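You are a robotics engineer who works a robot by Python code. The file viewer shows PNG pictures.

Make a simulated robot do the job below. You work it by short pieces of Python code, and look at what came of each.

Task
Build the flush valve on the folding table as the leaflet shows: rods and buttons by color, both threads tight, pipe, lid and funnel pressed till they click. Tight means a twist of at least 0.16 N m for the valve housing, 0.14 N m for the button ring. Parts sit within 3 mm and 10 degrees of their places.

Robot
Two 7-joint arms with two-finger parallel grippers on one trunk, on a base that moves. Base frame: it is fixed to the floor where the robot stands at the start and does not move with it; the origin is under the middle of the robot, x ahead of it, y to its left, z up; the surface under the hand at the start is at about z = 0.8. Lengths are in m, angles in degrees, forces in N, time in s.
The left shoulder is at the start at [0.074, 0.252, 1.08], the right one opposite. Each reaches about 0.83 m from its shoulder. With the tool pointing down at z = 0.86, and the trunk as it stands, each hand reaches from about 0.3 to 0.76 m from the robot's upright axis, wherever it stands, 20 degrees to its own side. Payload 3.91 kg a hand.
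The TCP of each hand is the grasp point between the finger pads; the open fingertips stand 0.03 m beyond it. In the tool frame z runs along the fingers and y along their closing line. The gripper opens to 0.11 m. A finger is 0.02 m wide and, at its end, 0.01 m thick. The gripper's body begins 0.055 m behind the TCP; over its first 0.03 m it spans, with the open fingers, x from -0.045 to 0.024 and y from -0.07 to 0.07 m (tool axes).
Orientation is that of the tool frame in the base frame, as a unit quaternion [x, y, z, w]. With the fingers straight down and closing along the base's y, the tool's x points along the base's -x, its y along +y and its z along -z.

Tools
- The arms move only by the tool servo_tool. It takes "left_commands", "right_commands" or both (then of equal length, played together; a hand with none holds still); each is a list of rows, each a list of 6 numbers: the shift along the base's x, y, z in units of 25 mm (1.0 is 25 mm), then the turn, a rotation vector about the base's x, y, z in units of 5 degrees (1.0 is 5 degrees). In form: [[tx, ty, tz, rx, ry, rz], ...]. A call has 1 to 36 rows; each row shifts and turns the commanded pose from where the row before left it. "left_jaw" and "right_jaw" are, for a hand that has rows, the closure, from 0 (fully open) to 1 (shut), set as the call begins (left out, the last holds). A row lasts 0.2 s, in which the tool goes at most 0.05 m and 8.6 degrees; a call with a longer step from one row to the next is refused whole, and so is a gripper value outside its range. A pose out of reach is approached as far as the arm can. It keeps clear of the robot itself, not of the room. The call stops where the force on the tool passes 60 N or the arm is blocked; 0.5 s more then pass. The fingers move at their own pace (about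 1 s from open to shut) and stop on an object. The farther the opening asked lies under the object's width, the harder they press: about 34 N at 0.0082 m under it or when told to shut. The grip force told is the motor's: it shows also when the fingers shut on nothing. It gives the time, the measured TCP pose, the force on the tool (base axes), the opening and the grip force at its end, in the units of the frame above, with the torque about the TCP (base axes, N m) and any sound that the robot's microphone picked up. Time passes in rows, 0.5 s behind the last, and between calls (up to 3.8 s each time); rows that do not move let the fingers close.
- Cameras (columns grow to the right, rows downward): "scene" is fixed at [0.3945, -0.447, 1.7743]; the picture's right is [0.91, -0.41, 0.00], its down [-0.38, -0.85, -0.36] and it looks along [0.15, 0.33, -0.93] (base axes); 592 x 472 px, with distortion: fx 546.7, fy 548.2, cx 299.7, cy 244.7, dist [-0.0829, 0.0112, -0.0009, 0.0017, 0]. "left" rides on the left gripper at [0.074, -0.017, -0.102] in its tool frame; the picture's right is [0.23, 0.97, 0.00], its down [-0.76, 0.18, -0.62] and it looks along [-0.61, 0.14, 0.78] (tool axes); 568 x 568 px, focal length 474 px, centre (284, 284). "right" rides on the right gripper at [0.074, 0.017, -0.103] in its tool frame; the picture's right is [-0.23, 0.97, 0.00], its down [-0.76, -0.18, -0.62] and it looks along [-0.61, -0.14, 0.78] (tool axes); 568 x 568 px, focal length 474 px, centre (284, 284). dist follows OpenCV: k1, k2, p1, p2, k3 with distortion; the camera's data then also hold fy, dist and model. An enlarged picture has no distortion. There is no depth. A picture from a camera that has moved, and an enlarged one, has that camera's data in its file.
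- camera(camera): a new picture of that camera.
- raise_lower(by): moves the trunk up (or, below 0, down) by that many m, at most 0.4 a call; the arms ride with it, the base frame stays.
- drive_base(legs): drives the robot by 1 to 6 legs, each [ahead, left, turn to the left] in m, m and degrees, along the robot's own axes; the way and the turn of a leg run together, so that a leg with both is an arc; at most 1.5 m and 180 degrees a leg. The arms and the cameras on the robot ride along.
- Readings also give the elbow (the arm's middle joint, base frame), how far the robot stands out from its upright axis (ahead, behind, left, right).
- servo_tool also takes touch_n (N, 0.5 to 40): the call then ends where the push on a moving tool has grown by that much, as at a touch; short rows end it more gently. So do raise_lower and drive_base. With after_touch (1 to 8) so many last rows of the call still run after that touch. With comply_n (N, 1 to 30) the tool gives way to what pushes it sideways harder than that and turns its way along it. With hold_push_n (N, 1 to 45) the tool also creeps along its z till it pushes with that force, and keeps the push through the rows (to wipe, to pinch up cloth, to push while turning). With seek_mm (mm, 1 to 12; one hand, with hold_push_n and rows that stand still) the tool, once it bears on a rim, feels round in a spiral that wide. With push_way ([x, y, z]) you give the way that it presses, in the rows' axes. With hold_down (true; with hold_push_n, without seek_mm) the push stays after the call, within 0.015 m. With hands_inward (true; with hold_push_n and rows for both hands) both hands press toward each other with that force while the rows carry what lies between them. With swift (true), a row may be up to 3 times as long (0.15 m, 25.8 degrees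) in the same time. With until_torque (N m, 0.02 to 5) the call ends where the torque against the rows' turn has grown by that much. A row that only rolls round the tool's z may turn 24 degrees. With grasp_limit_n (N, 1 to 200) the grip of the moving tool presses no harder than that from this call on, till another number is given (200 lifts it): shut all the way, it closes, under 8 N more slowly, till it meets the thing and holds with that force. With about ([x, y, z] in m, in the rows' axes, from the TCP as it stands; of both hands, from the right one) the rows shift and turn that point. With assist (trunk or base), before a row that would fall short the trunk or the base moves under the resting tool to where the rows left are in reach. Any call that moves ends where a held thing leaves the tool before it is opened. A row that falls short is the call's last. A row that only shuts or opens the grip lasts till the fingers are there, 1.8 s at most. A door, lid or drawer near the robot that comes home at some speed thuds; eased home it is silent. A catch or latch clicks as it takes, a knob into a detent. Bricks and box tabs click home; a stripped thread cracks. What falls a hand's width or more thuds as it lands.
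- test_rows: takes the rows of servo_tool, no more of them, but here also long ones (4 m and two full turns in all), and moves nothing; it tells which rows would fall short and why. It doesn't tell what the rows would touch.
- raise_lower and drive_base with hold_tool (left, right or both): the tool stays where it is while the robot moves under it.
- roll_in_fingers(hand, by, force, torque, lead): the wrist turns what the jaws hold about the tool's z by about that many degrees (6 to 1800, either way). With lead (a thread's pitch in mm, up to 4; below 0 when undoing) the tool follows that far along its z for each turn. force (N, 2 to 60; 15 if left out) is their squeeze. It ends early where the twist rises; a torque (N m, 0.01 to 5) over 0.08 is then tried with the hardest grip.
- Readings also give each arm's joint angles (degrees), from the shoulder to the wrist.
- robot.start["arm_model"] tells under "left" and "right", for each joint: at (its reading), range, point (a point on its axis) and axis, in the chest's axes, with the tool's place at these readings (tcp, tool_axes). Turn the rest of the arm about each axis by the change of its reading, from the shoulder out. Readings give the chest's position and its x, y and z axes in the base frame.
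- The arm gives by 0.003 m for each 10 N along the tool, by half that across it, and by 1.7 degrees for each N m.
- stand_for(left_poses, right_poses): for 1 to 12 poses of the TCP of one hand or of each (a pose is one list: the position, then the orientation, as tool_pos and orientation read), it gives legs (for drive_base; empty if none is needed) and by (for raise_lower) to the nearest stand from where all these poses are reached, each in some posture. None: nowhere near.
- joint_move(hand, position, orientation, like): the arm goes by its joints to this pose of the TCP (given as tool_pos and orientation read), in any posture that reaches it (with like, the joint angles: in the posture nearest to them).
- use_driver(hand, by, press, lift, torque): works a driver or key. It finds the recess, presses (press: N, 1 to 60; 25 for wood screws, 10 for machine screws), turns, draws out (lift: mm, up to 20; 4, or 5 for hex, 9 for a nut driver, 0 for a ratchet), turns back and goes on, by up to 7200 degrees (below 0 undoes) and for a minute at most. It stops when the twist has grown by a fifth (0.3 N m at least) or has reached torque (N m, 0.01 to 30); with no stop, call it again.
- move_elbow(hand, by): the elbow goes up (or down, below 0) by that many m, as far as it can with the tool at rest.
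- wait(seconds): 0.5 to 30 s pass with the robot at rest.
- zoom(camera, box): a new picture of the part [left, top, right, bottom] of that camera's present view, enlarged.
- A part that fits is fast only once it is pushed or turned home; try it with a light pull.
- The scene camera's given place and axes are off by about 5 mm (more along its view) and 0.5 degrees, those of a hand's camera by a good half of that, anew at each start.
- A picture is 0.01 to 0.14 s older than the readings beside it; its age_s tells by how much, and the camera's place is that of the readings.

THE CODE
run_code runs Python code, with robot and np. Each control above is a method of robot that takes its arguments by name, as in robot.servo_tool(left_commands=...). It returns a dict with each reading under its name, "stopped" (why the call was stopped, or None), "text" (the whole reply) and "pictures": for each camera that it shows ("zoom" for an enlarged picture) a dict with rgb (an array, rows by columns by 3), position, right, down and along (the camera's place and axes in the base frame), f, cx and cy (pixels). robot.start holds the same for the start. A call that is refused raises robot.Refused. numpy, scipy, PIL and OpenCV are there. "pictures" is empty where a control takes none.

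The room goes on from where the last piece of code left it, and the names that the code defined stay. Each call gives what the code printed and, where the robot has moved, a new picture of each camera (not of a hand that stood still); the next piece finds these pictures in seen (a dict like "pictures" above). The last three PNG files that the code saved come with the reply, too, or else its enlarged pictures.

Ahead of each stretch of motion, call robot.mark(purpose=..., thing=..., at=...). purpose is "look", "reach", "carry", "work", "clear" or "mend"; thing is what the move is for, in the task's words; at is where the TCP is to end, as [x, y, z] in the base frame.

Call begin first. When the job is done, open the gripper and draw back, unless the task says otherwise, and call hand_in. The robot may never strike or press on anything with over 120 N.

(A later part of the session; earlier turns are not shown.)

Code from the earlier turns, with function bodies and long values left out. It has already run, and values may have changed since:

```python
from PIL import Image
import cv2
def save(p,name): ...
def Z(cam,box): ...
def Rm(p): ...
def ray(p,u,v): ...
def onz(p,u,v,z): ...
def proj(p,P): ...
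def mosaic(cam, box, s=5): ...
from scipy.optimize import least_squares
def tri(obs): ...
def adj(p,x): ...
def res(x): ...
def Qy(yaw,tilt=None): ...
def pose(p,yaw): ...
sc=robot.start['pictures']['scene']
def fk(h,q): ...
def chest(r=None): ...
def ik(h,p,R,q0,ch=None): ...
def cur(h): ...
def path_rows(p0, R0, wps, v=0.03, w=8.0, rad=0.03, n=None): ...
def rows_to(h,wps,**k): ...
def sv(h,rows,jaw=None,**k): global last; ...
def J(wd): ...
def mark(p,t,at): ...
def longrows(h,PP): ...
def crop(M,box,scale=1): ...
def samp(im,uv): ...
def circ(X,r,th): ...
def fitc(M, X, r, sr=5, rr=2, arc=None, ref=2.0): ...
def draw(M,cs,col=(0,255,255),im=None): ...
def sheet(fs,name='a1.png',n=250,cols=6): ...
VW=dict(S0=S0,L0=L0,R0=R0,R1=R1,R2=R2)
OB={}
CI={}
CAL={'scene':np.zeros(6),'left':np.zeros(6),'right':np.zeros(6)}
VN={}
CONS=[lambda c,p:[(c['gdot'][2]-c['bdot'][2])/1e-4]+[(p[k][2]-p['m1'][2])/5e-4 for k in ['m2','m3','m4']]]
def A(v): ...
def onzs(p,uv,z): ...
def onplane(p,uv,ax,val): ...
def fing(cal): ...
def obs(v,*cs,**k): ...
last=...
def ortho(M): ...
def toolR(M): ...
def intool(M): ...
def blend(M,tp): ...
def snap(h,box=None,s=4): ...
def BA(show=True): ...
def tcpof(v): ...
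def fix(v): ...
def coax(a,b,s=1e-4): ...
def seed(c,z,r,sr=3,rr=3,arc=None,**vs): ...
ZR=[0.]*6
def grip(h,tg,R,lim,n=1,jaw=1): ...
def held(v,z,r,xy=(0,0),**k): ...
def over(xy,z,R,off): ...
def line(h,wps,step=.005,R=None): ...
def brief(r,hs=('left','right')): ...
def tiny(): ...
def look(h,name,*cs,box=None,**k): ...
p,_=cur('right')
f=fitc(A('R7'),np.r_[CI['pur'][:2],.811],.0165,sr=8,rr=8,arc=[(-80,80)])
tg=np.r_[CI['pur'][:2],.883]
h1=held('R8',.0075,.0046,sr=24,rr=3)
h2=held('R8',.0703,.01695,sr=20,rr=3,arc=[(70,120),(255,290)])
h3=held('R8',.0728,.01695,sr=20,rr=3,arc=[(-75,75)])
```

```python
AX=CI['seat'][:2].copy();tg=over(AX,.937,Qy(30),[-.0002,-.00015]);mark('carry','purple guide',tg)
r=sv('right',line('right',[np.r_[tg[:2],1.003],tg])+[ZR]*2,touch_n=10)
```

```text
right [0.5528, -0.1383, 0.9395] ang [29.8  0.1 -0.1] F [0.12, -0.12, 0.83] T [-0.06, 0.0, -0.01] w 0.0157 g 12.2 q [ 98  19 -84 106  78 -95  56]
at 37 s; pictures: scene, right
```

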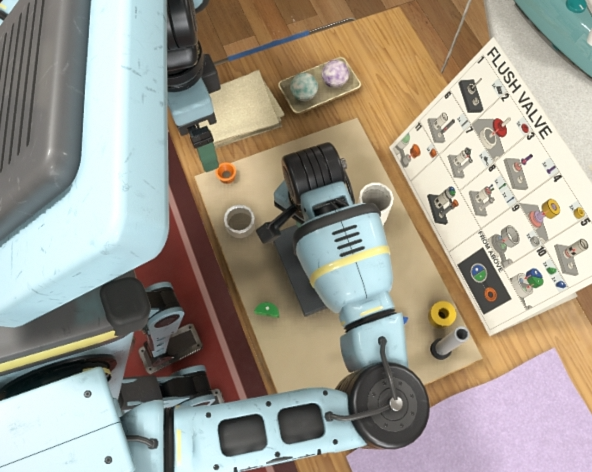

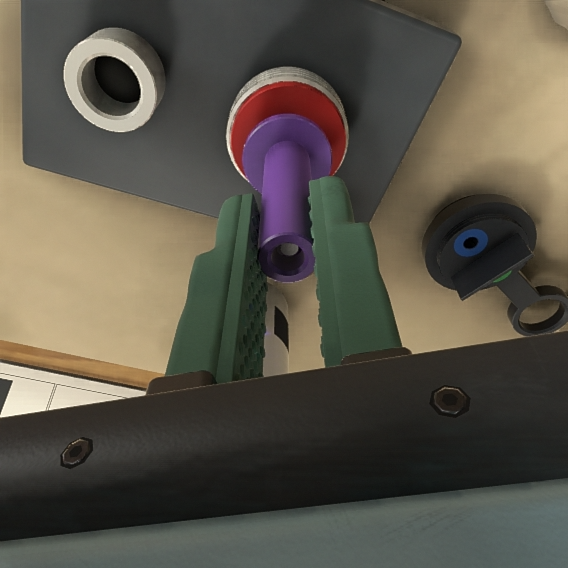

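```python
scA=adj(sc,CAL['scene']);b1=onz(scA,390,145,.803);b2=onz(scA,491,335,.803);n=(b1-b2)/np.linalg.norm(b1-b2)
d=ray(scA,494,38);o=scA['position'];t1=o+d*((b1-o)@n)/(d@n);print(b1,b2,t1)
xl=b2[0]+(t1[0]-b1[0])*(.9-.803)/(t1[2]-.803);print('leaflet x at z .9',xl)
if xl>.82:
    look('right','R9','sock','lidb')
    p,_=cur('right');mark('clear','purple guide',[p[0],p[1],.98])
    sv('right',[ZR],jaw=J(.062))
    Y=CI['yel'][:2].copy();mark('reach','yellow float',np.r_[Y,.852])
    sv('right',rows_to('right',[([p[0],p[1],.99],None),(np.r_[Y+[-.001,.002],1.0],Qy(33)),(np.r_[Y+[-.001,.002],.925],None)],rad=.025))
    look('right','R10','yel',('pipe',dict(sr=30)))
```

```text
[0.802  0.0116 0.803 ] [ 0.7894 -0.412   0.803 ] [0.9553 0.007  1.0538]
leaflet x at z .9 0.8486771886923941
R9 sock [ 550.5 -208.3  852.9] 16.98 d [ 0.3 -0.1] 0.9
R9 lidb [583.5 -29.8 833.2] 8.5 d [ 0.6 -0.2] 1.0
cost 56.8 bad [('L1', 'sock', 0.23)]
sock [ 550.21 -208.18  852.82   17.  ] +- [0.4 0.3 0.6 0. ]
lidb [582.97 -29.63 833.29   8.52] +- [0.4 0.4 0.7 0. ]
fix right [ 0.5522 -0.1386  0.9382] read [ 0.5528 -0.1383  0.9395] ang [29.86  0.15 -0.08]
right [0.5528, -0.1384, 0.9394] ang [29.8  0.1 -0.1] F [0.06, 0.1, 0.37] T [0.01, -0.02, 0.0] w 0.0616 g 0.1 q [ 98  19 -84 106  78 -95  56]
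right [0.7169, -0.342, 0.9234] ang [33.1 -0.   0.1] F [0.3, 0.0, -0.8] T [-0.04, 0.03, 0.01] w 0.0616 g 0.0 q [ 98  34 -80  77  79 -90   8]
R10 yel [ 718.5 -344.6  835.2] 22.51 d [-0.3 -0. ] 0.94
R10 pipe [ 689.7 -396.8  949.2] 8.42 d [0.  0.3] 0.74
cost 59.3 bad [('L1', 'sock', 0.23)]
yel [ 718.76 -344.63  835.39   22.47] +- [0.5 0.3 0.6 0. ]
pipe [ 690.1  -397.04  948.84    8.46] +- [0.5 0.3 0.6 0. ]
fix right [ 0.7174 -0.3427  0.9236] read [ 0.7169 -0.342   0.9234] ang [33.02 -0.15  0.17]
at 41 s; pictures: scene, right, s.png
```

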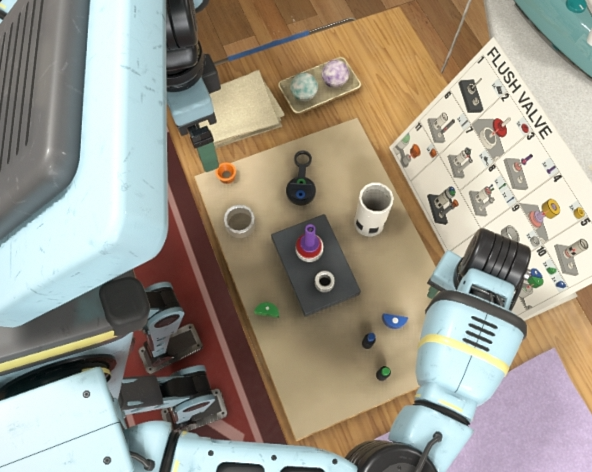

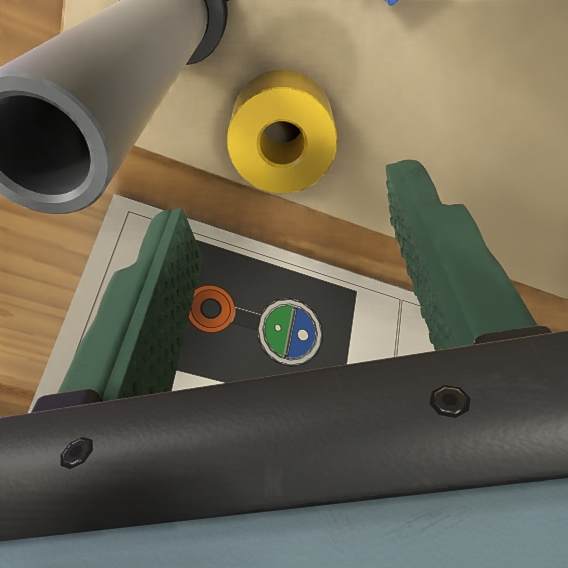

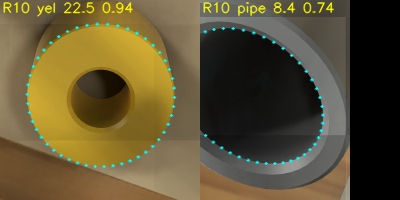

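```python
tg=np.r_[CI['yel'][:2],.853];mark('reach','yellow float',tg)
r=sv('right',line('right',[tg]),touch_n=5)
if not r['stopped']:
    sv('right',[ZR]*2,jaw=1,grasp_limit_n=15)
    if .04<last['right_gripper_width']<.047:
        AX=CI['seat'][:2].copy();mark('carry','yellow float',np.r_[AX,.91])
        sv('right',rows_to('right',[(tg+[0,.004,.09],None),([.66,-.25,.995],None),(np.r_[AX,.998],Qy(30)),(np.r_[AX,.987],None)],rad=.04))
        look('right','R11','sock','lidb')
        h1=held('R11',.0176,CI['yel'][3],sr=24,rr=5,arc=[(-60,60),(165,200)]);sheet(dict(a=h1),'s.png',n=400)
```

```text
right [0.7193, -0.3446, 0.8539] ang [33.  -0.   0.1] F [0.4, 0.5, 0.3] T [-0.01, -0.02, -0.05] w 0.0616 g 0.0 q [ 93  32 -83  72  76 -82   6]
right [0.7193, -0.3445, 0.8538] ang [33.  -0.   0.1] F [0.02, -0.03, 0.0] T [0.02, 0.02, 0.0] w 0.0432 g 12.3 q [ 93  32 -83  72  76 -82   6]
right [0.5523, -0.1389, 0.9863] ang [30.4 -0.2 -0.1] F [0.2, 1.0, -0.9] T [0.0, 0.02, 0.02] w 0.0432 g 12.1 q [101  19 -80 107  82 -99  56]
R11 sock [ 549.7 -208.7  852.9] 17.0 d [-0.5 -0.5] 0.9
R11 lidb [582.5 -30.2 833.5] 8.49 d [-0.4 -0.6] 1.0
cost 60.3 bad [('L1', 'sock', 0.23)]
sock [ 550.16 -208.21  852.97   17.  ] +- [0.3 0.3 0.6 0. ]
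lidb [582.87 -29.75 833.47   8.51] +- [0.4 0.4 0.6 0. ]
fix right [ 0.5525 -0.1385  0.9863] read [ 0.5523 -0.1389  0.9863] ang [30.37 -0.21  0.01]
held: at given z [-0.08 -0.34 17.6 ] r 22.11 by radius [-1.27 -0.6  19.5 ] 0.92
at 50 s; pictures: scene, right, s.png
```

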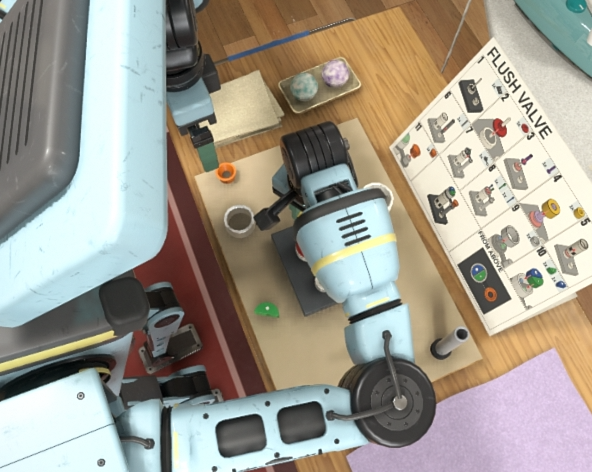

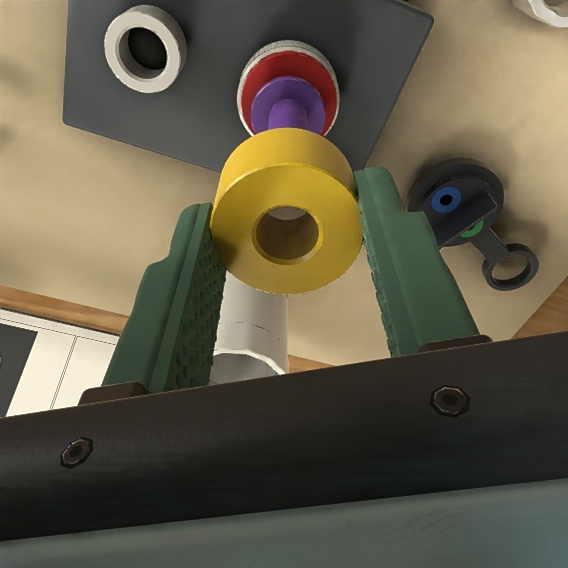

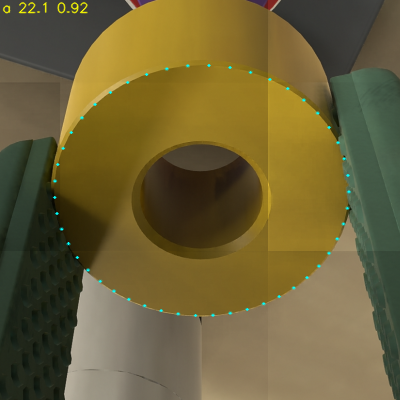

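```python
AX=CI['seat'][:2].copy();tg=over(AX,.9095,Qy(30),[-.0001,-.0003]);mark('carry','yellow float',tg)
r=sv('right',line('right',[np.r_[tg[:2],.981],tg])+[ZR]*2,touch_n=10)
look('right','R12','sock','lidb')
H1=mosaic('scene',[335,170,433,248],6);H2=snap('left',[60,205,190,335],6)
Image.fromarray(np.hstack([H1['rgb'][:470,:480],cv2.resize(H2['rgb'],(470,470))])).save('s.png')
```

```text
right [0.5521, -0.1372, 0.9123] ang [29.9 -0.1 -0. ] F [-0.5, -1.47, 7.55] T [-0.03, 0.08, 0.01] w 0.0431 g 12.5 q [ 96  19 -86 105  75 -93  55]
R12 sock [ 551.1 -208.3  853. ] 16.99 d [ 1.  -0.1] 0.87
R12 lidb [584.1 -30.  833.5] 8.49 d [ 1.2 -0.2] 1.0
cost 63.0 bad [('L1', 'sock', 0.23)]
sock [ 550.25 -208.21  852.94   17.  ] +- [0.3 0.3 0.6 0. ]
lidb [583.01 -29.76 833.52   8.51] +- [0.4 0.4 0.6 0. ]
fix right [ 0.5511 -0.1375  0.9119] read [ 0.5521 -0.1372  0.9123] ang [29.91 -0.19 -0.01]
at 54 s; pictures: scene, right, s.png
```

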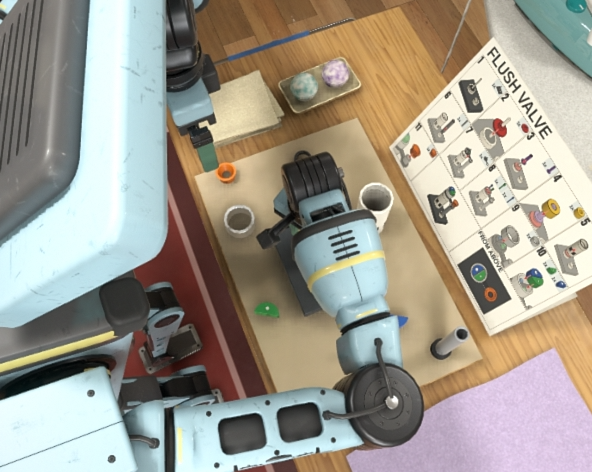

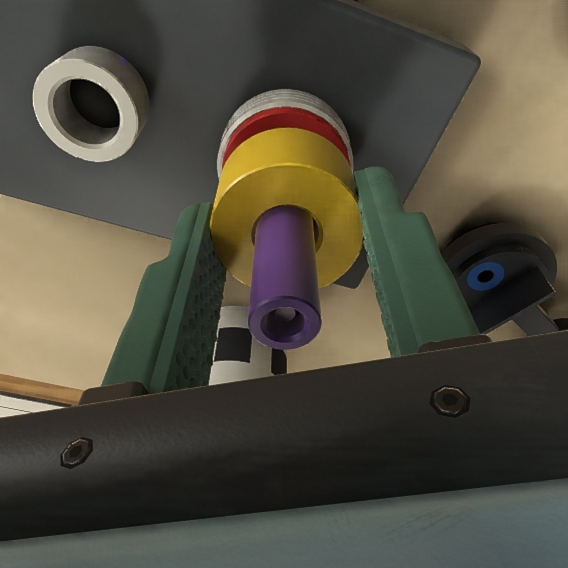

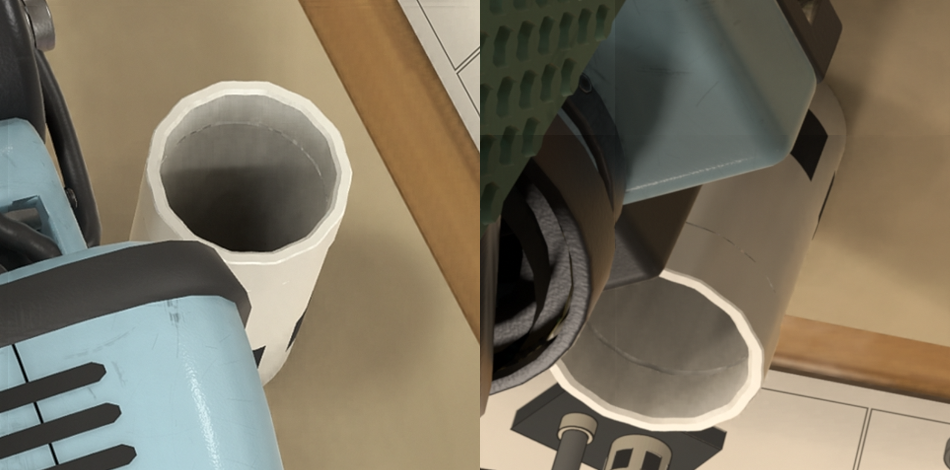

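```python
def both(lr,rr,**k):
    global last
    n=max(len(lr),len(rr));lr=lr+[ZR]*(n-len(lr));rr=rr+[ZR]*(n-len(rr))
    t=robot.test_rows(left_commands=lr,right_commands=rr)['text']
    if 'every row' not in t: print(t);return None
    r=robot.servo_tool(left_commands=lr,right_commands=rr,**k);last={**last,**r};brief(r);return r
X,e=tri([(A('S0'),(847,382)),(A('L0'),(377,1048))]);print(X,e)
print(robot.test_rows(left_commands=longrows('left',[([.62,-.04,1.07],Qy(80)),([.683,-.127,.98],Qy(135))]))['text'])
p,_=cur('right');mark('clear','yellow float',[p[0],p[1],.98])
sv('right',[ZR],jaw=J(.056))
P=CI['pipe'][:2].copy()
rr=rows_to('right',[([p[0],p[1],.995],None),(np.r_[P,1.005],Qy(30))],rad=.025,v=.035)
lr=[ZR]*3+rows_to('left',[([.61,-.04,1.08],Qy(80)),(np.r_[X[:2],1.0],Qy(130)),(np.r_[X[:2],.975],Qy(135))],rad=.05)
mark('reach','valve housing',np.r_[X[:2],.915]);print(len(lr),len(rr))
if both(lr,rr,left_jaw=J(.078)):
    VW['L3']=snap('left');save(crop(VW['L3'],[0,0,2272,1600],.5),'s.png')
```

```text
[ 0.6826 -0.1276  0.919 ] [np.float64(0.58), np.float64(0.58)]
every row is in reach
right [0.552, -0.1371, 0.9123] ang [29.9 -0.2 -0.1] F [-0.13, 0.08, 0.03] T [0.0, -0.01, 0.06] w 0.0555 g 0.1 q [ 96  19 -86 105  75 -93  55]
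22 13
left [0.6835, -0.1273, 0.9752] ang [135.1  -0.2   0.1] F [-0.1, -0.5, 0.1] T [-0.01, 0.0, 0.01] w 0.0779 g 0.0 q [114   3 -97  66 -85  85  18]
right [0.6887, -0.3997, 1.002] ang [30.  -0.   0.1] F [0.1, -0.1, 0.5] T [0.0, -0.04, -0.03] w 0.0555 g 0.0 q [104  45 -77  86  84 -97  10]
at 59 s; pictures: scene, right, left, s.png
```

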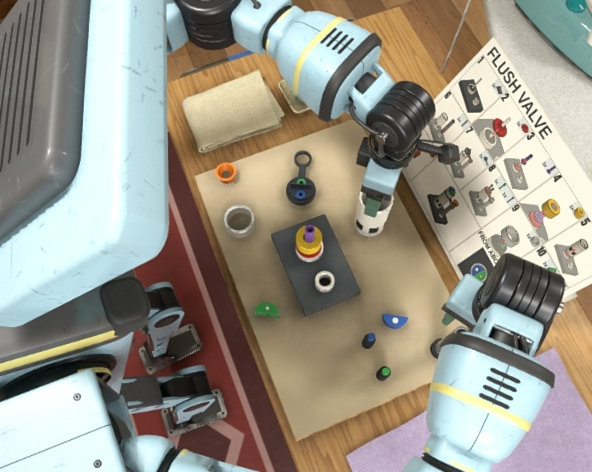

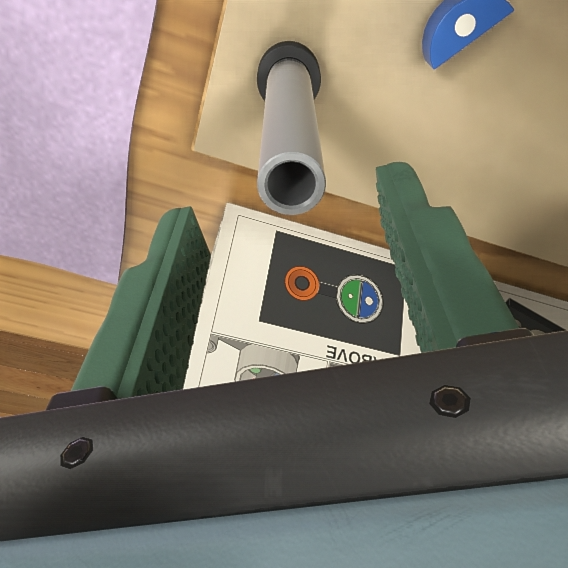

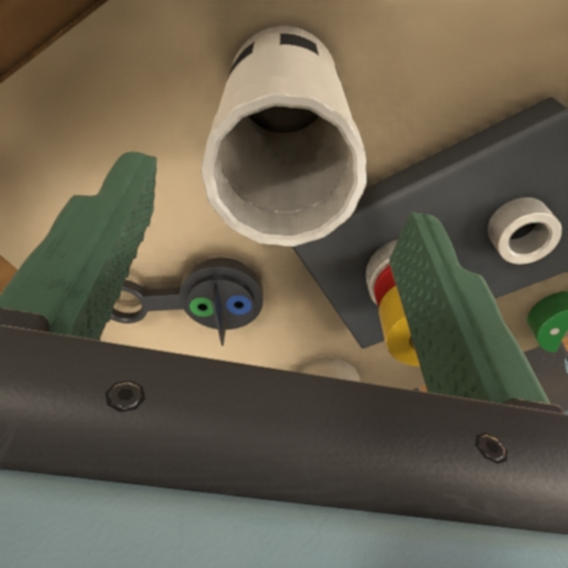

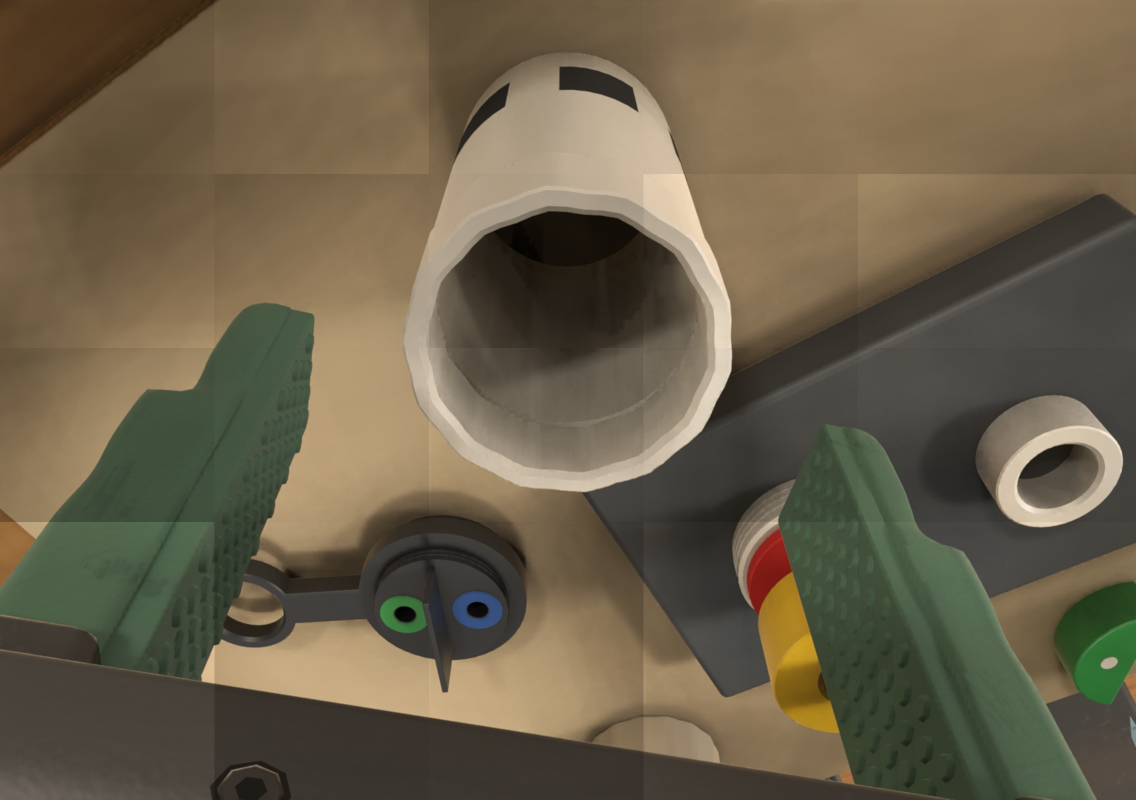

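```python
obs('L3','sock','lidb','gdot',sr=16,rr=2)
CI['hous']=np.r_[.6826,-.1276,.919,.028]
for v in ['S0','L0','L1']: obs(v,'hous',sr=6,rr=4,arc=(75,285),ref=3)
obs('L3','hous',sr=14,rr=8,arc=(75,285),ref=4)
CI['housb']=np.r_[.6826,-.1276,.811,.028];coax('hous','housb')
for v in ['S0','L0','L3']: obs(v,'housb',sr=8,rr=4,arc=(-60,60))
BA();fix('L3')
def topview(M,c,z,half,n=700):
    g=(np.arange(n)+.5)/n*2*half-half;yy,xx=np.meshgrid(-g,-g)  # up = +x, left = +y
    P=np.c_[xx.ravel()+c[0],yy.ravel()+c[1],np.full(n*n,z)];uv=proj(M,P).reshape(n,n,2)
    return samp(M['rgb'],uv).copy()
def radial(M,c,z,r0,r1,N=360):
    th=np.radians(np.arange(N)*360/N);rs=np.arange(r0,r1,.00005)
    I=samp(cv2.GaussianBlur(M['rgb'].astype(np.float32),(0,0),1),np.array([proj(M,circ(np.r_[c[:2],z],a,th)) for a in rs]))
    G=np.linalg.norm(I[2:]-I[:-2],axis=-1);return th,rs[1:-1][G.argmax(0)]
th,rr_=radial(A('L3'),CI['hous'],CI['hous'][2],.0272,.030)
m=np.cos(th-np.radians(125))>0
for n in (12,14,16,18,20):
    z=((rr_[m]-rr_[m].mean())*np.exp(1j*n*th[m])).mean();print(n,abs(z)*1e3,np.degrees(np.angle(z))/n)
Image.fromarray(topview(A('L3'),CI['hous'],CI['hous'][2],.035,500)).save('a1.png');sheet({k:OB[k] for k in OB if k[0]=='L3' or 'hous' in k[1]},'s.png',n=200,cols=5)
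```

```text
L3 sock [ 549.4 -207.8  852.9] 17.02 d [-0.9  0.4] 0.95
L3 lidb [581.9 -29.6 833.5] 8.51 d [-1.1  0.1] 1.0
L3 gdot [ 438.1 -207.5  830.2] 3.0 d [-1.2  0.4] 0.98
S0 hous [ 683.4 -127.4  919. ] 29.47 d [0.8 0.2] 0.79
L0 hous [ 684.1 -128.   919. ] 29.44 d [ 1.5 -0.4] 0.61
L1 hous [ 683.8 -128.2  919. ] 29.44 d [ 1.2 -0.6] 0.48
L3 hous [ 681.3 -127.2  919. ] 29.16 d [-1.3  0.4] 0.18
S0 housb [ 688.3 -121.8  811. ] 29.45 d [5.7 5.8] 0.59
L0 housb [ 682.4 -127.6  811. ] 28.41 d [-0.2 -0. ] 0.76
L3 housb [ 681.9 -127.4  811. ] 29.01 d [-0.7  0.2] 1.0
cost 429.7 bad [('S0', 'yel', 0.29), ('S0', 'lidb', 0.35), ('L1', 'sock', 0.28), ('S0', 'hous', 0.22), ('S0', 'housb', 4.07), ('L0', 'housb', 0.36), ('L3', 'housb', 0.29)]
scene [10.  -7.9 -1.  16.  10.2 -3.5] +- [1.1 1.  0.8 1.  1.1 1. ]
left [ 0.4 -2.5  1.9 10.4  0.2  2. ] +- [0.2 0.2 0.3 0.9 1.  0.9]
right [-1.  -0.6  2.1 -3.5  0.7 -0.3] +- [0.2 0.2 0.3 0.8 0.9 0.9]
gdot [ 438.8  -207.68  831.55    2.95] +- [0.3 0.2 0.4 0. ]
bdot [ 634.92 -320.4   831.52    5.06] +- [0.4 0.3 0.5 0. ]
redd [ 472.31 -338.64  815.83   23.03] +- [0.3 0.3 0.6 0.1]
brod [ 576.21 -333.98  876.88    6.02] +- [0.3 0.3 0.5 0. ]
grod [ 574.31 -393.91  863.91    6.  ] +- [0.4 0.3 0.5 0. ]
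yel [ 717.54 -345.    836.21   22.39] +- [0.4 0.3 0.5 0. ]
pipe [ 690.05 -397.17  948.6     8.46] +- [0.4 0.3 0.5 0. ]
sock [ 549.99 -208.14  853.56   17.  ] +- [0.3 0.2 0.4 0. ]
seat [ 551.96 -138.3   851.33   18.78] +- [0.3 0.2 0.4 0. ]
lidb [582.67 -30.33 834.99   8.47] +- [0.3 0.3 0.5 0. ]
fun [469.97  74.13 835.12  19.84] +- [0.3 0.4 0.8 0. ]
redh [ 472.38 -338.62  826.46    5.66] +- [0.3 0.3 0.6 0. ]
post [ 552.05 -138.39  928.61    2.49] +- [0.3 0.2 0.5 0. ]
pur [ 698.9  -270.37  876.76    4.6 ] +- [0.4 0.3 0.5 0. ]
hous [ 682.97 -128.4   920.57   29.25] +- [0.3 0.3 0.4 0.1]
housb [ 683.23 -128.09  810.39   27.76] +- [0.3 0.3 0.5 0.1]
fix left [ 0.684  -0.1278  0.9761] read [ 0.6835 -0.1273  0.9752] ang [135.06  -0.2    0.08]
12 0.010105331244748996 8.929039388455172
14 0.12522440584132774 0.8832304879332861
16 0.0222348460261954 -5.910867722450898
18 0.014679491019522478 -0.8831511283661951
20 0.01011268028679292 3.9163195848394934
at 59 s; pictures: a1.png, s.png
```

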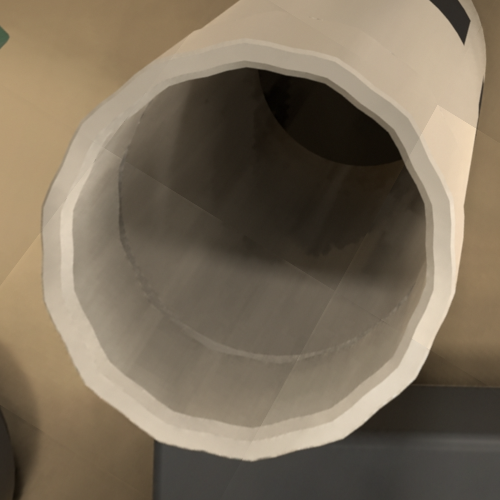

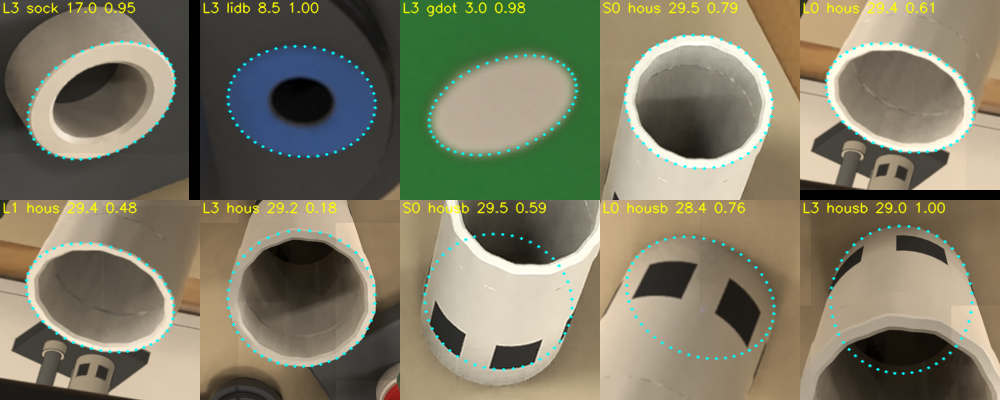

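```python
def fitp(M,X,r,N=14,arc=(75,285),w=.0012):
    X=np.array(X[:3],float);o=np.array(M['position']);a0=np.arctan2(*(o-X)[[1,0]])
    arcs=arc if isinstance(arc,list) else [arc];th=a0+np.radians(np.concatenate([np.arange(a,b,1.) for a,b in arcs]))
    im=cv2.GaussianBlur(np.sqrt(M['rgb'].astype(np.float32)+4),(0,0),1.2)
    def rad(t,r,ph): return r/np.cos((t-ph+np.pi/N)%(2*np.pi/N)-np.pi/N)
    base=np.full(len(th),r*1.008)
    for it,ww in enumerate([w,w*.6,.0004]):
        ds=np.arange(-ww,ww,.00004);I=samp(im,np.array([proj(M,circ(X,base+d,th)) for d in ds]));G=cv2.GaussianBlur(np.linalg.norm(I[2:]-I[:-2],axis=-1),(3,7),0)
        P=circ(X,base+ds[1:-1][G.argmax(0)],th)
        def f(a):
            d=P[:,:2]-a[:2];return (np.hypot(*d.T)-rad(np.arctan2(d[:,1],d[:,0]),a[2],a[3]))*1000
        s=min([least_squares(f,[X[0],X[1],r,p0],loss='cauchy',f_scale=.1,x_scale=[1e-3,1e-3,1e-3,.1]) for p0 in np.arange(4)*np.pi/2/N],key=lambda s:s.cost)
        X[:2]=s.x[:2];r,ph=s.x[2:];base=rad(th,r,ph)
    inl=np.abs(s.fun)<.15
    return dict(X=X,r=r,ph=np.degrees(ph)%(360/N),pts=proj(M,circ(X,r,th[inl])),frac=inl.mean(),M=M)
for k in [k for k in OB if k[1] in('housb','hous')]:OB.pop(k)
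CONS.pop();VN.clear();BA([]);CI['hous']=np.r_[.6828,-.1276,.919,.029]
for v in ['S0','L0','L1','L3']:
    f=fitp(A(v),CI['hous'],.029);OB[v,'hous']=f;print(v,f['X'],f['r'],f['ph'],f['frac'])
BA();fix('L3')
f=fitc(A('L3'),np.r_[CI['hous'][:2],.8115],.0283,sr=6,rr=4,arc=(-70,70));print(f['X'],f['r'],f['frac']);tiny()
```

```text
cost 68.3 bad [('L1', 'sock', 0.24)]
S0 [ 0.6831 -0.1273  0.919 ] 0.0292008093053389 13.984455771204267 0.861904761904762
L0 [ 0.6839 -0.128   0.919 ] 0.029055263767670453 14.044926969919615 0.7619047619047619
L1 [ 0.6838 -0.1282  0.919 ] 0.028988736954581484 13.443256388368233 0.7047619047619048
L3 [ 0.6819 -0.1277  0.919 ] 0.029161985108824163 13.694295004044044 0.9714285714285714
cost 73.5 bad [('L1', 'sock', 0.25)]
scene [ 3.  -0.7 -0.6  8.9  3.1  1.6] +- [1.2 1.  0.8 1.  1.2 1. ]
left [ 0.3 -1.2  1.7  3.  -1.   2. ] +- [0.2 0.3 0.3 1.1 1.  0.9]
right [-1.1 -1.4  2.5 -0.3 -0.7  1.5] +- [0.2 0.2 0.3 0.8 0.9 0.9]
gdot [ 439.09 -207.91  830.51    2.94] +- [0.3 0.2 0.5 0. ]
bdot [ 635.85 -320.15  830.51    5.07] +- [0.4 0.3 0.5 0. ]
redd [ 473.07 -338.79  814.52   23.04] +- [0.3 0.3 0.6 0.1]
brod [ 576.42 -333.92  876.44    6.02] +- [0.3 0.3 0.5 0. ]
grod [ 574.75 -393.83  863.4     6.01] +- [0.4 0.3 0.5 0. ]
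yel [ 718.33 -344.6   835.68   22.45] +- [0.4 0.3 0.5 0. ]
pipe [ 689.76 -397.    949.      8.45] +- [0.4 0.3 0.5 0. ]
sock [ 550.02 -208.2   852.91   17.01] +- [0.3 0.2 0.4 0. ]
seat [ 551.98 -138.24  850.36   18.81] +- [0.3 0.2 0.4 0. ]
lidb [582.73 -29.76 833.53   8.5 ] +- [0.3 0.3 0.5 0. ]
fun [470.    75.51 831.98  19.99] +- [0.3 0.4 0.8 0. ]
redh [ 473.13 -338.77  824.88    5.7 ] +- [0.3 0.3 0.6 0. ]
post [ 552.01 -138.27  927.35    2.5 ] +- [0.3 0.2 0.5 0. ]
pur [ 699.29 -269.97  876.3     4.61] +- [0.4 0.3 0.5 0. ]
hous [ 682.67 -127.74  920.12   28.98] +- [0.3 0.3 0.4 0.1]
fix left [ 0.6841 -0.1274  0.9764] read [ 0.6835 -0.1273  0.9752] ang [135.03  -0.16   0.04]
[ 0.683  -0.1277  0.8115] 0.028995983316391912 0.9574468085106383
at 59 s; pictures: t.png
```

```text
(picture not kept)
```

```python
tg=np.r_[CI['hous'][:2],.922];mark('reach','valve housing',tg)
sv('left',rows_to('left',[(tg+[0,0,.02],Qy(155.2)),(tg,None)],v=.02))
sv('left',[ZR]*2,jaw=1,grasp_limit_n=25)
AX=CI['seat'][:2].copy()
rows=rows_to('left',[(tg+[0,0,.015],None),(tg+[-.01,0,.14],Qy(205)),(np.r_[AX,1.062],Qy(245)),(np.r_[AX,1.054],None)],rad=.05)
t=robot.test_rows(left_commands=rows)['text'];print(t,len(rows))
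if .054<last['left_gripper_width']<.06 and 'every row' in t:
    mark('carry','valve housing',np.r_[AX,.955]);sv('left',rows)
    VW['L4']=snap('left');tiny()
```

```text
left [0.6827, -0.1288, 0.9214] ang [155.4   0.3   0.2] F [0.5, 0.1, -0.3] T [0.04, 0.05, -0.01] w 0.0779 g 0.1 q [ 109    2 -100   64  -88   80   38]
left [0.6828, -0.1285, 0.9212] ang [155.4   0.2   0.2] F [0.02, -0.01, -0.02] T [0.03, -0.02, -0.01] w 0.0586 g 20.8 q [ 109    2 -100   64  -88   80   38]
every row is in reach 15
left [0.5523, -0.1383, 1.0526] ang [-115.3    0.2   -0.1] F [-0.4, -0.4, -1.1] T [0.02, 0.01, 0.03] w 0.0587 g 20.6 q [126   9 -96  98 -76  85 152]
at 66 s; pictures: scene, left, t.png
```

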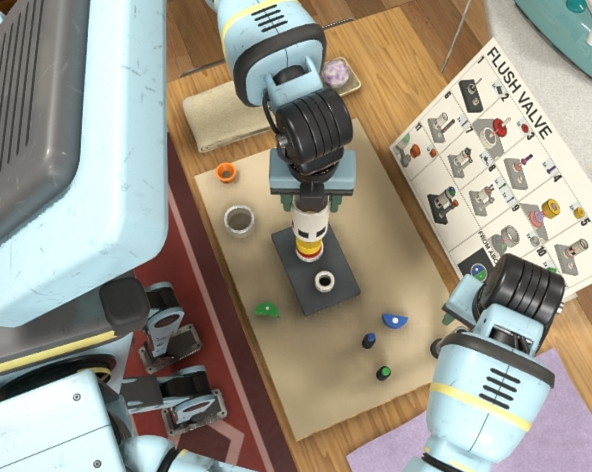

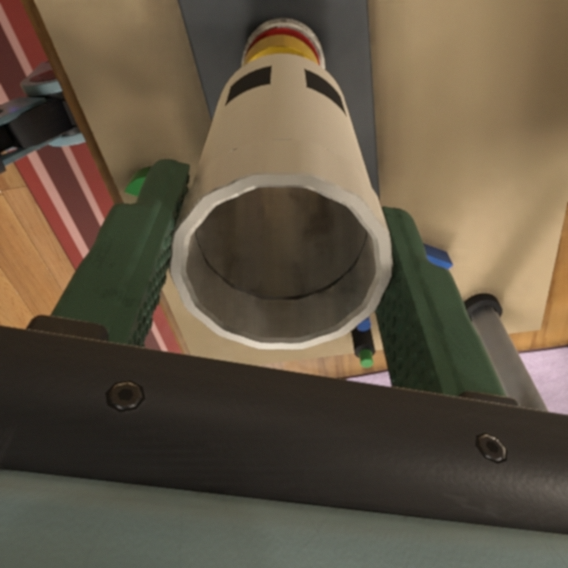

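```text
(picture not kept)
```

```python
CI['seatb']=np.r_[CI['seat'][:2],.8355,.0248];coax('seat','seatb')
for v in ['R4','R6','R12']: obs(v,'seatb',sr=6,rr=4,arc=(-70,70))
obs('L0','seatb',sr=4,rr=2,arc=(-70,70));BA(['seatb'])
obs('L4','seatb',sr=8,rr=0,arc=(-70,70));obs('L4','grod',sr=8,rr=1)
BA(['seatb']);fix('L4')
def heldp(v,z,r,**k):
    p,R=tcpof(v);f=fitp(A(v),p+R.apply([0,0,z]),r,**k);o=A(v)['position'];Xs=o+(f['X']-o)*r/f['r']
    print('heldp',(R.inv().apply(f['X']-p)*1000).round(2),'r',round(f['r']*1000,2),'by radius',(R.inv().apply(Xs-p)*1000).round(2),round(f['frac'],2));return f
h1=heldp('L4',.0015,.029,arc=(80,280));h2=held('L4',.1105,.029,sr=10,rr=2,arc=(-60,60))
sheet({**{k:OB[k] for k in OB if k[0]=='L4' or k[1]=='seatb'},'a':h1,'b':h2},'s.png',n=260,cols=4)
```

```text
R4 seatb [ 551.9 -138.3  835.5] 24.96 d [-0.1 -0.1] 1.0
R6 seatb [ 552.  -138.2  835.5] 25.01 d [-0.  0.] 0.94
R12 seatb [ 552.  -138.3  835.5] 25.0 d [-0. -0.] 0.98
L0 seatb [ 551.8 -138.2  835.5] 24.94 d [-0.2  0.1] 1.0
cost 75.1 bad [('L1', 'sock', 0.25)]
seatb [ 551.99 -138.24  835.35   25.01] +- [0.3 0.2 0.5 0.1]
L4 seatb [ 550.5 -140.2  835.3] 25.29 d [-1.5 -1.9] 1.0
L4 grod [ 573.5 -395.4  863.4] 5.99 d [-1.3 -1.5] 0.82
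cost 82.5 bad [('L1', 'sock', 0.25)]
seatb [ 551.75 -138.42  835.73   25.02] +- [0.2 0.2 0.5 0.1]
fix left [ 0.5517 -0.1375  1.0529] read [ 0.5523 -0.1383  1.0526] ang [-115.2     0.23   -0.08]
heldp [-0.01  0.25  1.5 ] r 29.01 by radius [0.01 0.25 1.47] 0.44
held: at given z [ -1.4    0.06 110.49] r 29.29 by radius [ -0.64  -0.1  108.39] 1.0
at 66 s; pictures: s.png
```

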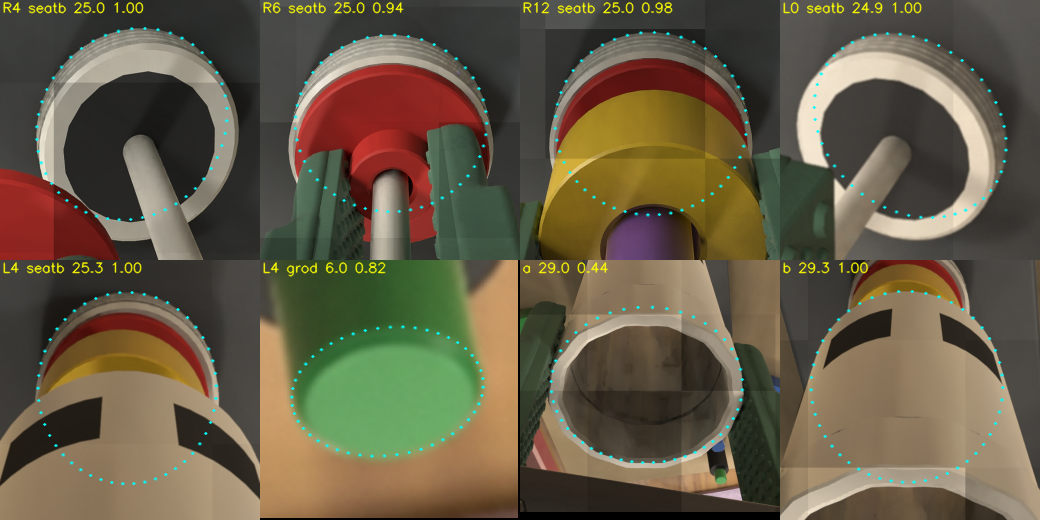

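```python
def heldp(v,z,r,xy=(0,0),**k):
    p,R=tcpof(v);f=fitp(A(v),p+R.apply([xy[0],xy[1],z]),r,**k);o=A(v)['position'];Xs=o+(f['X']-o)*r/f['r'];f['T']=R.inv().apply(f['X']-p);f['Ts']=R.inv().apply(Xs-p)
    print('heldp',(f['T']*1000).round(2),'r',round(f['r']*1000,2),'by radius',(f['Ts']*1000).round(2),round(f['frac'],2));return f
h1=heldp('L4',.0015,.029,xy=(-.0014,0),arc=(90,270),w=.0008)
if h1['frac']>.8 and abs(h1['T'][0]+.0011)<.0008:
    AX=CI['seat'][:2].copy();tg=over(AX,.968,Qy(245),[-.0011,.0001])
    r=sv('left',line('left',[np.r_[tg[:2],1.04],tg],R=Qy(245)),touch_n=6);print(tg)
    look('left','L5',('seatb',dict(arc=(-65,65),rr=0,sr=10)),'gdot','bdot')
```

```text
heldp [ 0.81 -0.39  1.51] r 29.83 by radius [ 2.86 -0.84 -1.35] 0.49
at 66 s; pictures: none, as the robot has not moved
```

```python
def toolcam(v): return adj(intool(VW[v]),CAL[VW[v]['cam']])
T=toolcam('L4');im=topview(T,[0,0],.0015,.035,840)
for rad in (29,25.5): cv2.circle(im,(420,420),int(rad*12),(0,255,255),1)
cv2.drawMarker(im,(420,420),(0,255,255));Image.fromarray(im).save('s.png')
```

```text
at 66 s; pictures: s.png
```

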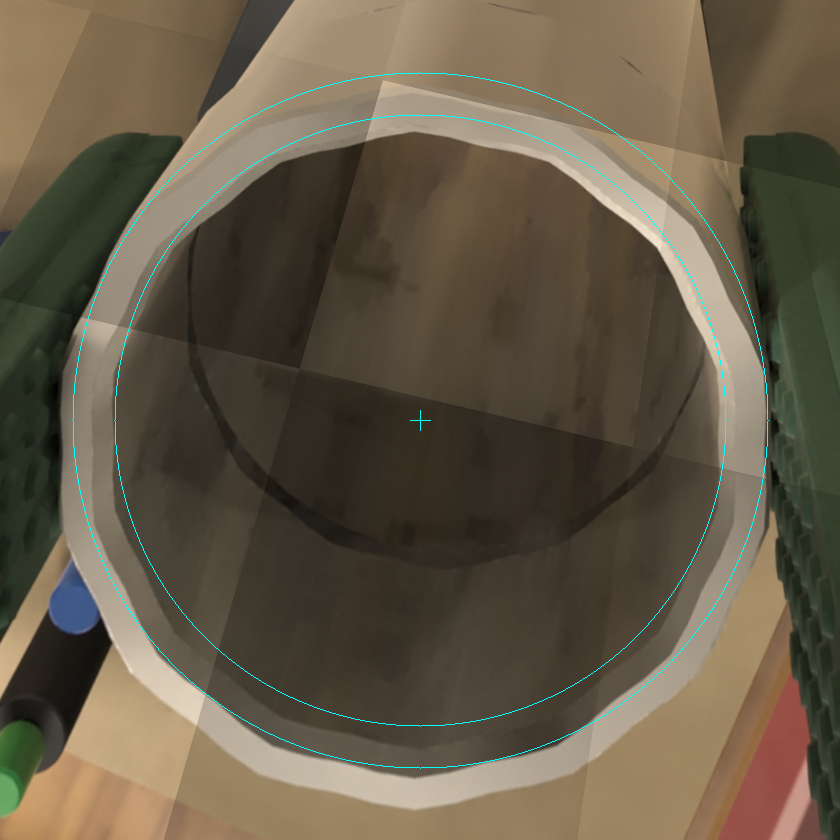

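```python
HO=[-.0008,0.]
AX=CI['seat'][:2].copy();tg=over(AX,.968,Qy(245),HO);mark('carry','valve housing',np.r_[AX,.955])
r=sv('left',rows_to('left',[(np.r_[tg[:2],1.03],Qy(245)),(tg,None)],v=.012));print(tg)
look('left','L5',('seatb',dict(arc=(-65,65),rr=0,sr=10)),'gdot','bdot')
```

```text
left [0.5505, -0.1376, 0.9695] ang [-114.8   -0.2    0. ] F [-0.3, 0.0, -0.1] T [0.0, -0.03, 0.01] w 0.0587 g 20.0 q [ 119    8 -102   98  -85   78  154]
[ 0.5521 -0.1377  0.968 ]
L5 seatb [ 550.9 -139.3  835.7] 25.31 d [-0.8 -0.9] 0.75
L5 gdot [ 441.  -206.9  830.8] 3.25 d [2.1 1.1] 0.46
L5 bdot [ 633.5 -317.8  830.7] 4.81 d [-2.1  2.4] 0.32
drop ('L5', 'gdot')
drop ('L5', 'bdot')
cost 84.1 bad [('L1', 'sock', 0.25)]
gdot [ 438.81 -208.09  830.9     2.94] +- [0.2 0.2 0.4 0. ]
bdot [ 635.46 -320.27  830.89    5.07] +- [0.3 0.3 0.4 0. ]
seatb [ 551.64 -138.48  835.94   25.02] +- [0.2 0.2 0.5 0.1]
fix left [ 0.5511 -0.1379  0.9696] read [ 0.5505 -0.1376  0.9695] ang [-114.84   -0.18    0.13]
at 68 s; pictures: scene, left, s.png
```

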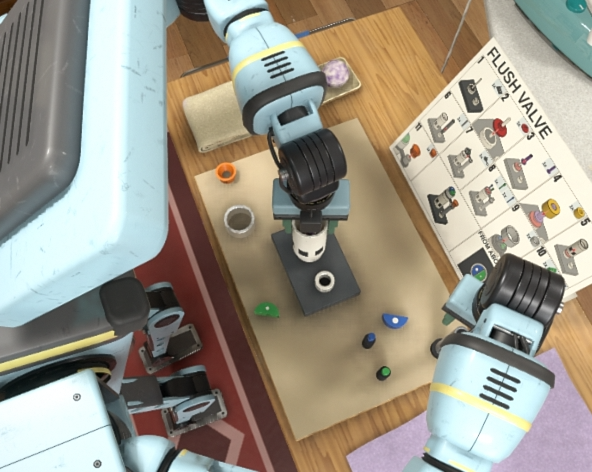

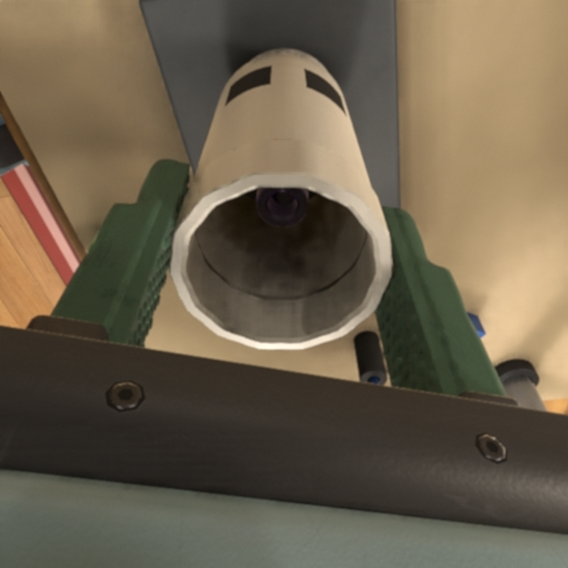

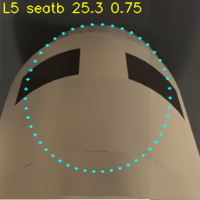

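```python
AX=CI['seat'][:2].copy();tg=over(AX,.944,Qy(245),HO)
r=sv('left',line('left',[np.r_[tg[:2],.965],tg],step=.0025,R=Qy(245))+[ZR]*2,touch_n=5);print(tg)
save(Z('scene',[270,205,368,283]),'s.png')
```

```text
left [0.5518, -0.1382, 0.9537] ang [-114.9    0.3   -0.2] F [-3.4, 1.2, -0.1] T [-0.04, -0.07, 0.0] w 0.0586 g 20.5 q [ 117    8 -103   98  -86   77  154]
  stopped: stopped in row 8 (left hand): the force on the tool changed by as much as was asked; the commanded pose now lies on the row's line, as far along as the tool got []
[ 0.552  -0.1377  0.944 ]
at 70 s; pictures: scene, left, s.png
```

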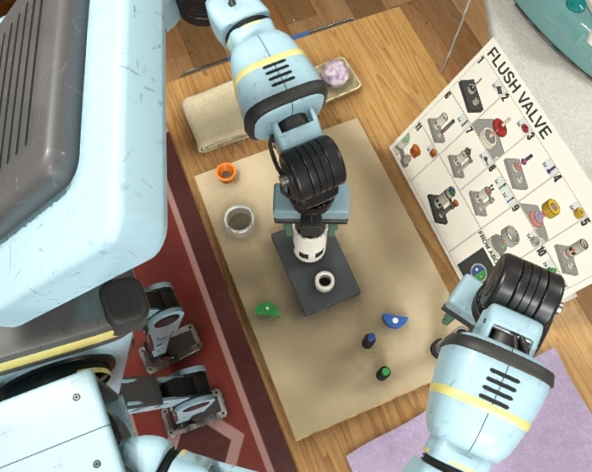

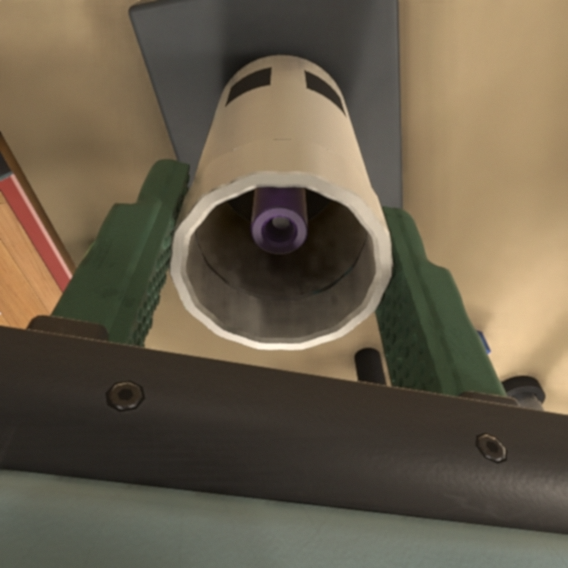

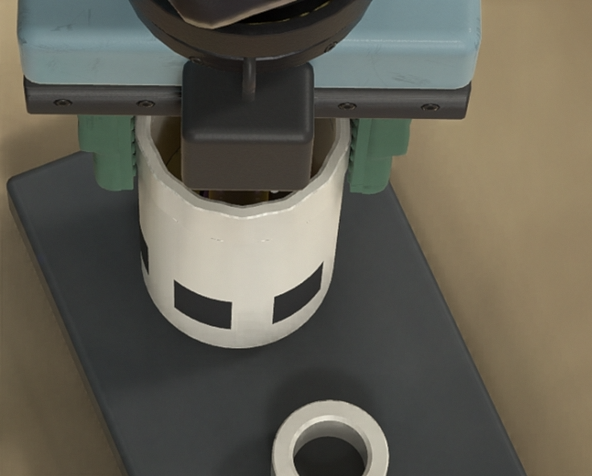

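```python
def turn(h,deg,per,off,shift=(0,0,0),**k):
    p,R=cur(h);n=int(round(abs(deg)/per));ab=R.apply([off[0],off[1],0])
    rows=[[0,0,0,0,0,deg/n/5] for i in range(n)];rows[0][:3]=[float(a/.025) for a in shift]
    return sv(h,rows+[ZR]*2,about=[float(a) for a in ab],**k)
mark('work','valve housing',np.r_[AX,.946])
r=turn('left',-120,12,HO,shift=(-.0005,.0002,0),hold_push_n=5,until_torque=.15)
save(Z('scene',[265,205,368,320]),'s.png')
```

```text
left [0.5517, -0.138, 0.9538] ang [124.7  -0.2  -0.1] F [0.16, 2.32, 3.49] T [-0.01, 0.02, 0.02] w 0.0586 g 19.7 q [ 114    8 -100   98  -89   80   34]
at 73 s; pictures: scene, left, s.png
```

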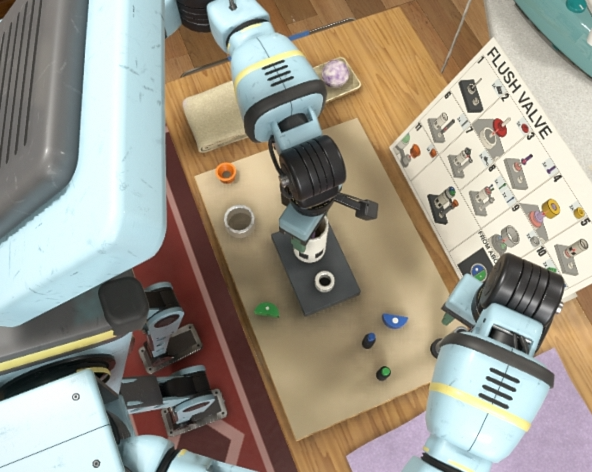

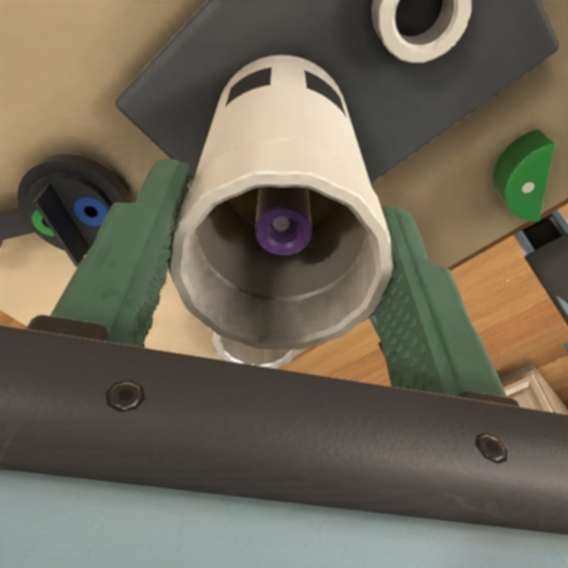

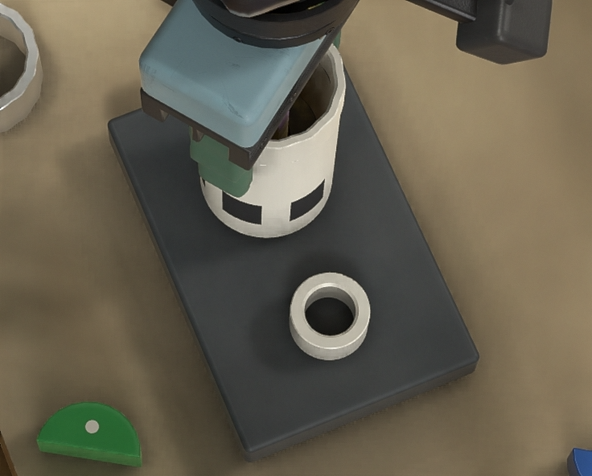

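```python
look('left','L6','gdot','lidb')
r=turn('left',-192,12,HO,shift=(0,.0003,0),hold_push_n=6,until_torque=.12)
look('left','L7','sock')
```

```text
L6 gdot [ 438.4 -207.8  830.9] 2.95 d [-0.4  0.3] 0.98
L6 lidb [581.9 -30.2 833.9] 8.49 d [-0.5 -0.1] 0.85
cost 85.4 bad [('L1', 'sock', 0.26)]
gdot [ 438.75 -208.07  830.89    2.95] +- [0.2 0.2 0.4 0. ]
lidb [582.34 -30.03 833.85   8.5 ] +- [0.2 0.2 0.4 0. ]
fix left [ 0.5521 -0.1388  0.9528] read [ 0.5517 -0.138   0.9538] ang [124.73  -0.3   -0.13]
left [0.5515, -0.1389, 0.9508] ang [-67.    0.3   0.1] F [-0.19, 0.37, 4.21] T [0.06, 0.01, 0.04] w 0.0586 g 20.1 q [ 112    9  -98   98  -90   82 -158]
L7 sock [ 550.2 -206.6  853.3] 16.88 d [0.5 1.8] 0.37
drop ('L7', 'sock')
at 76 s; pictures: scene, left, s.png, t.png
```

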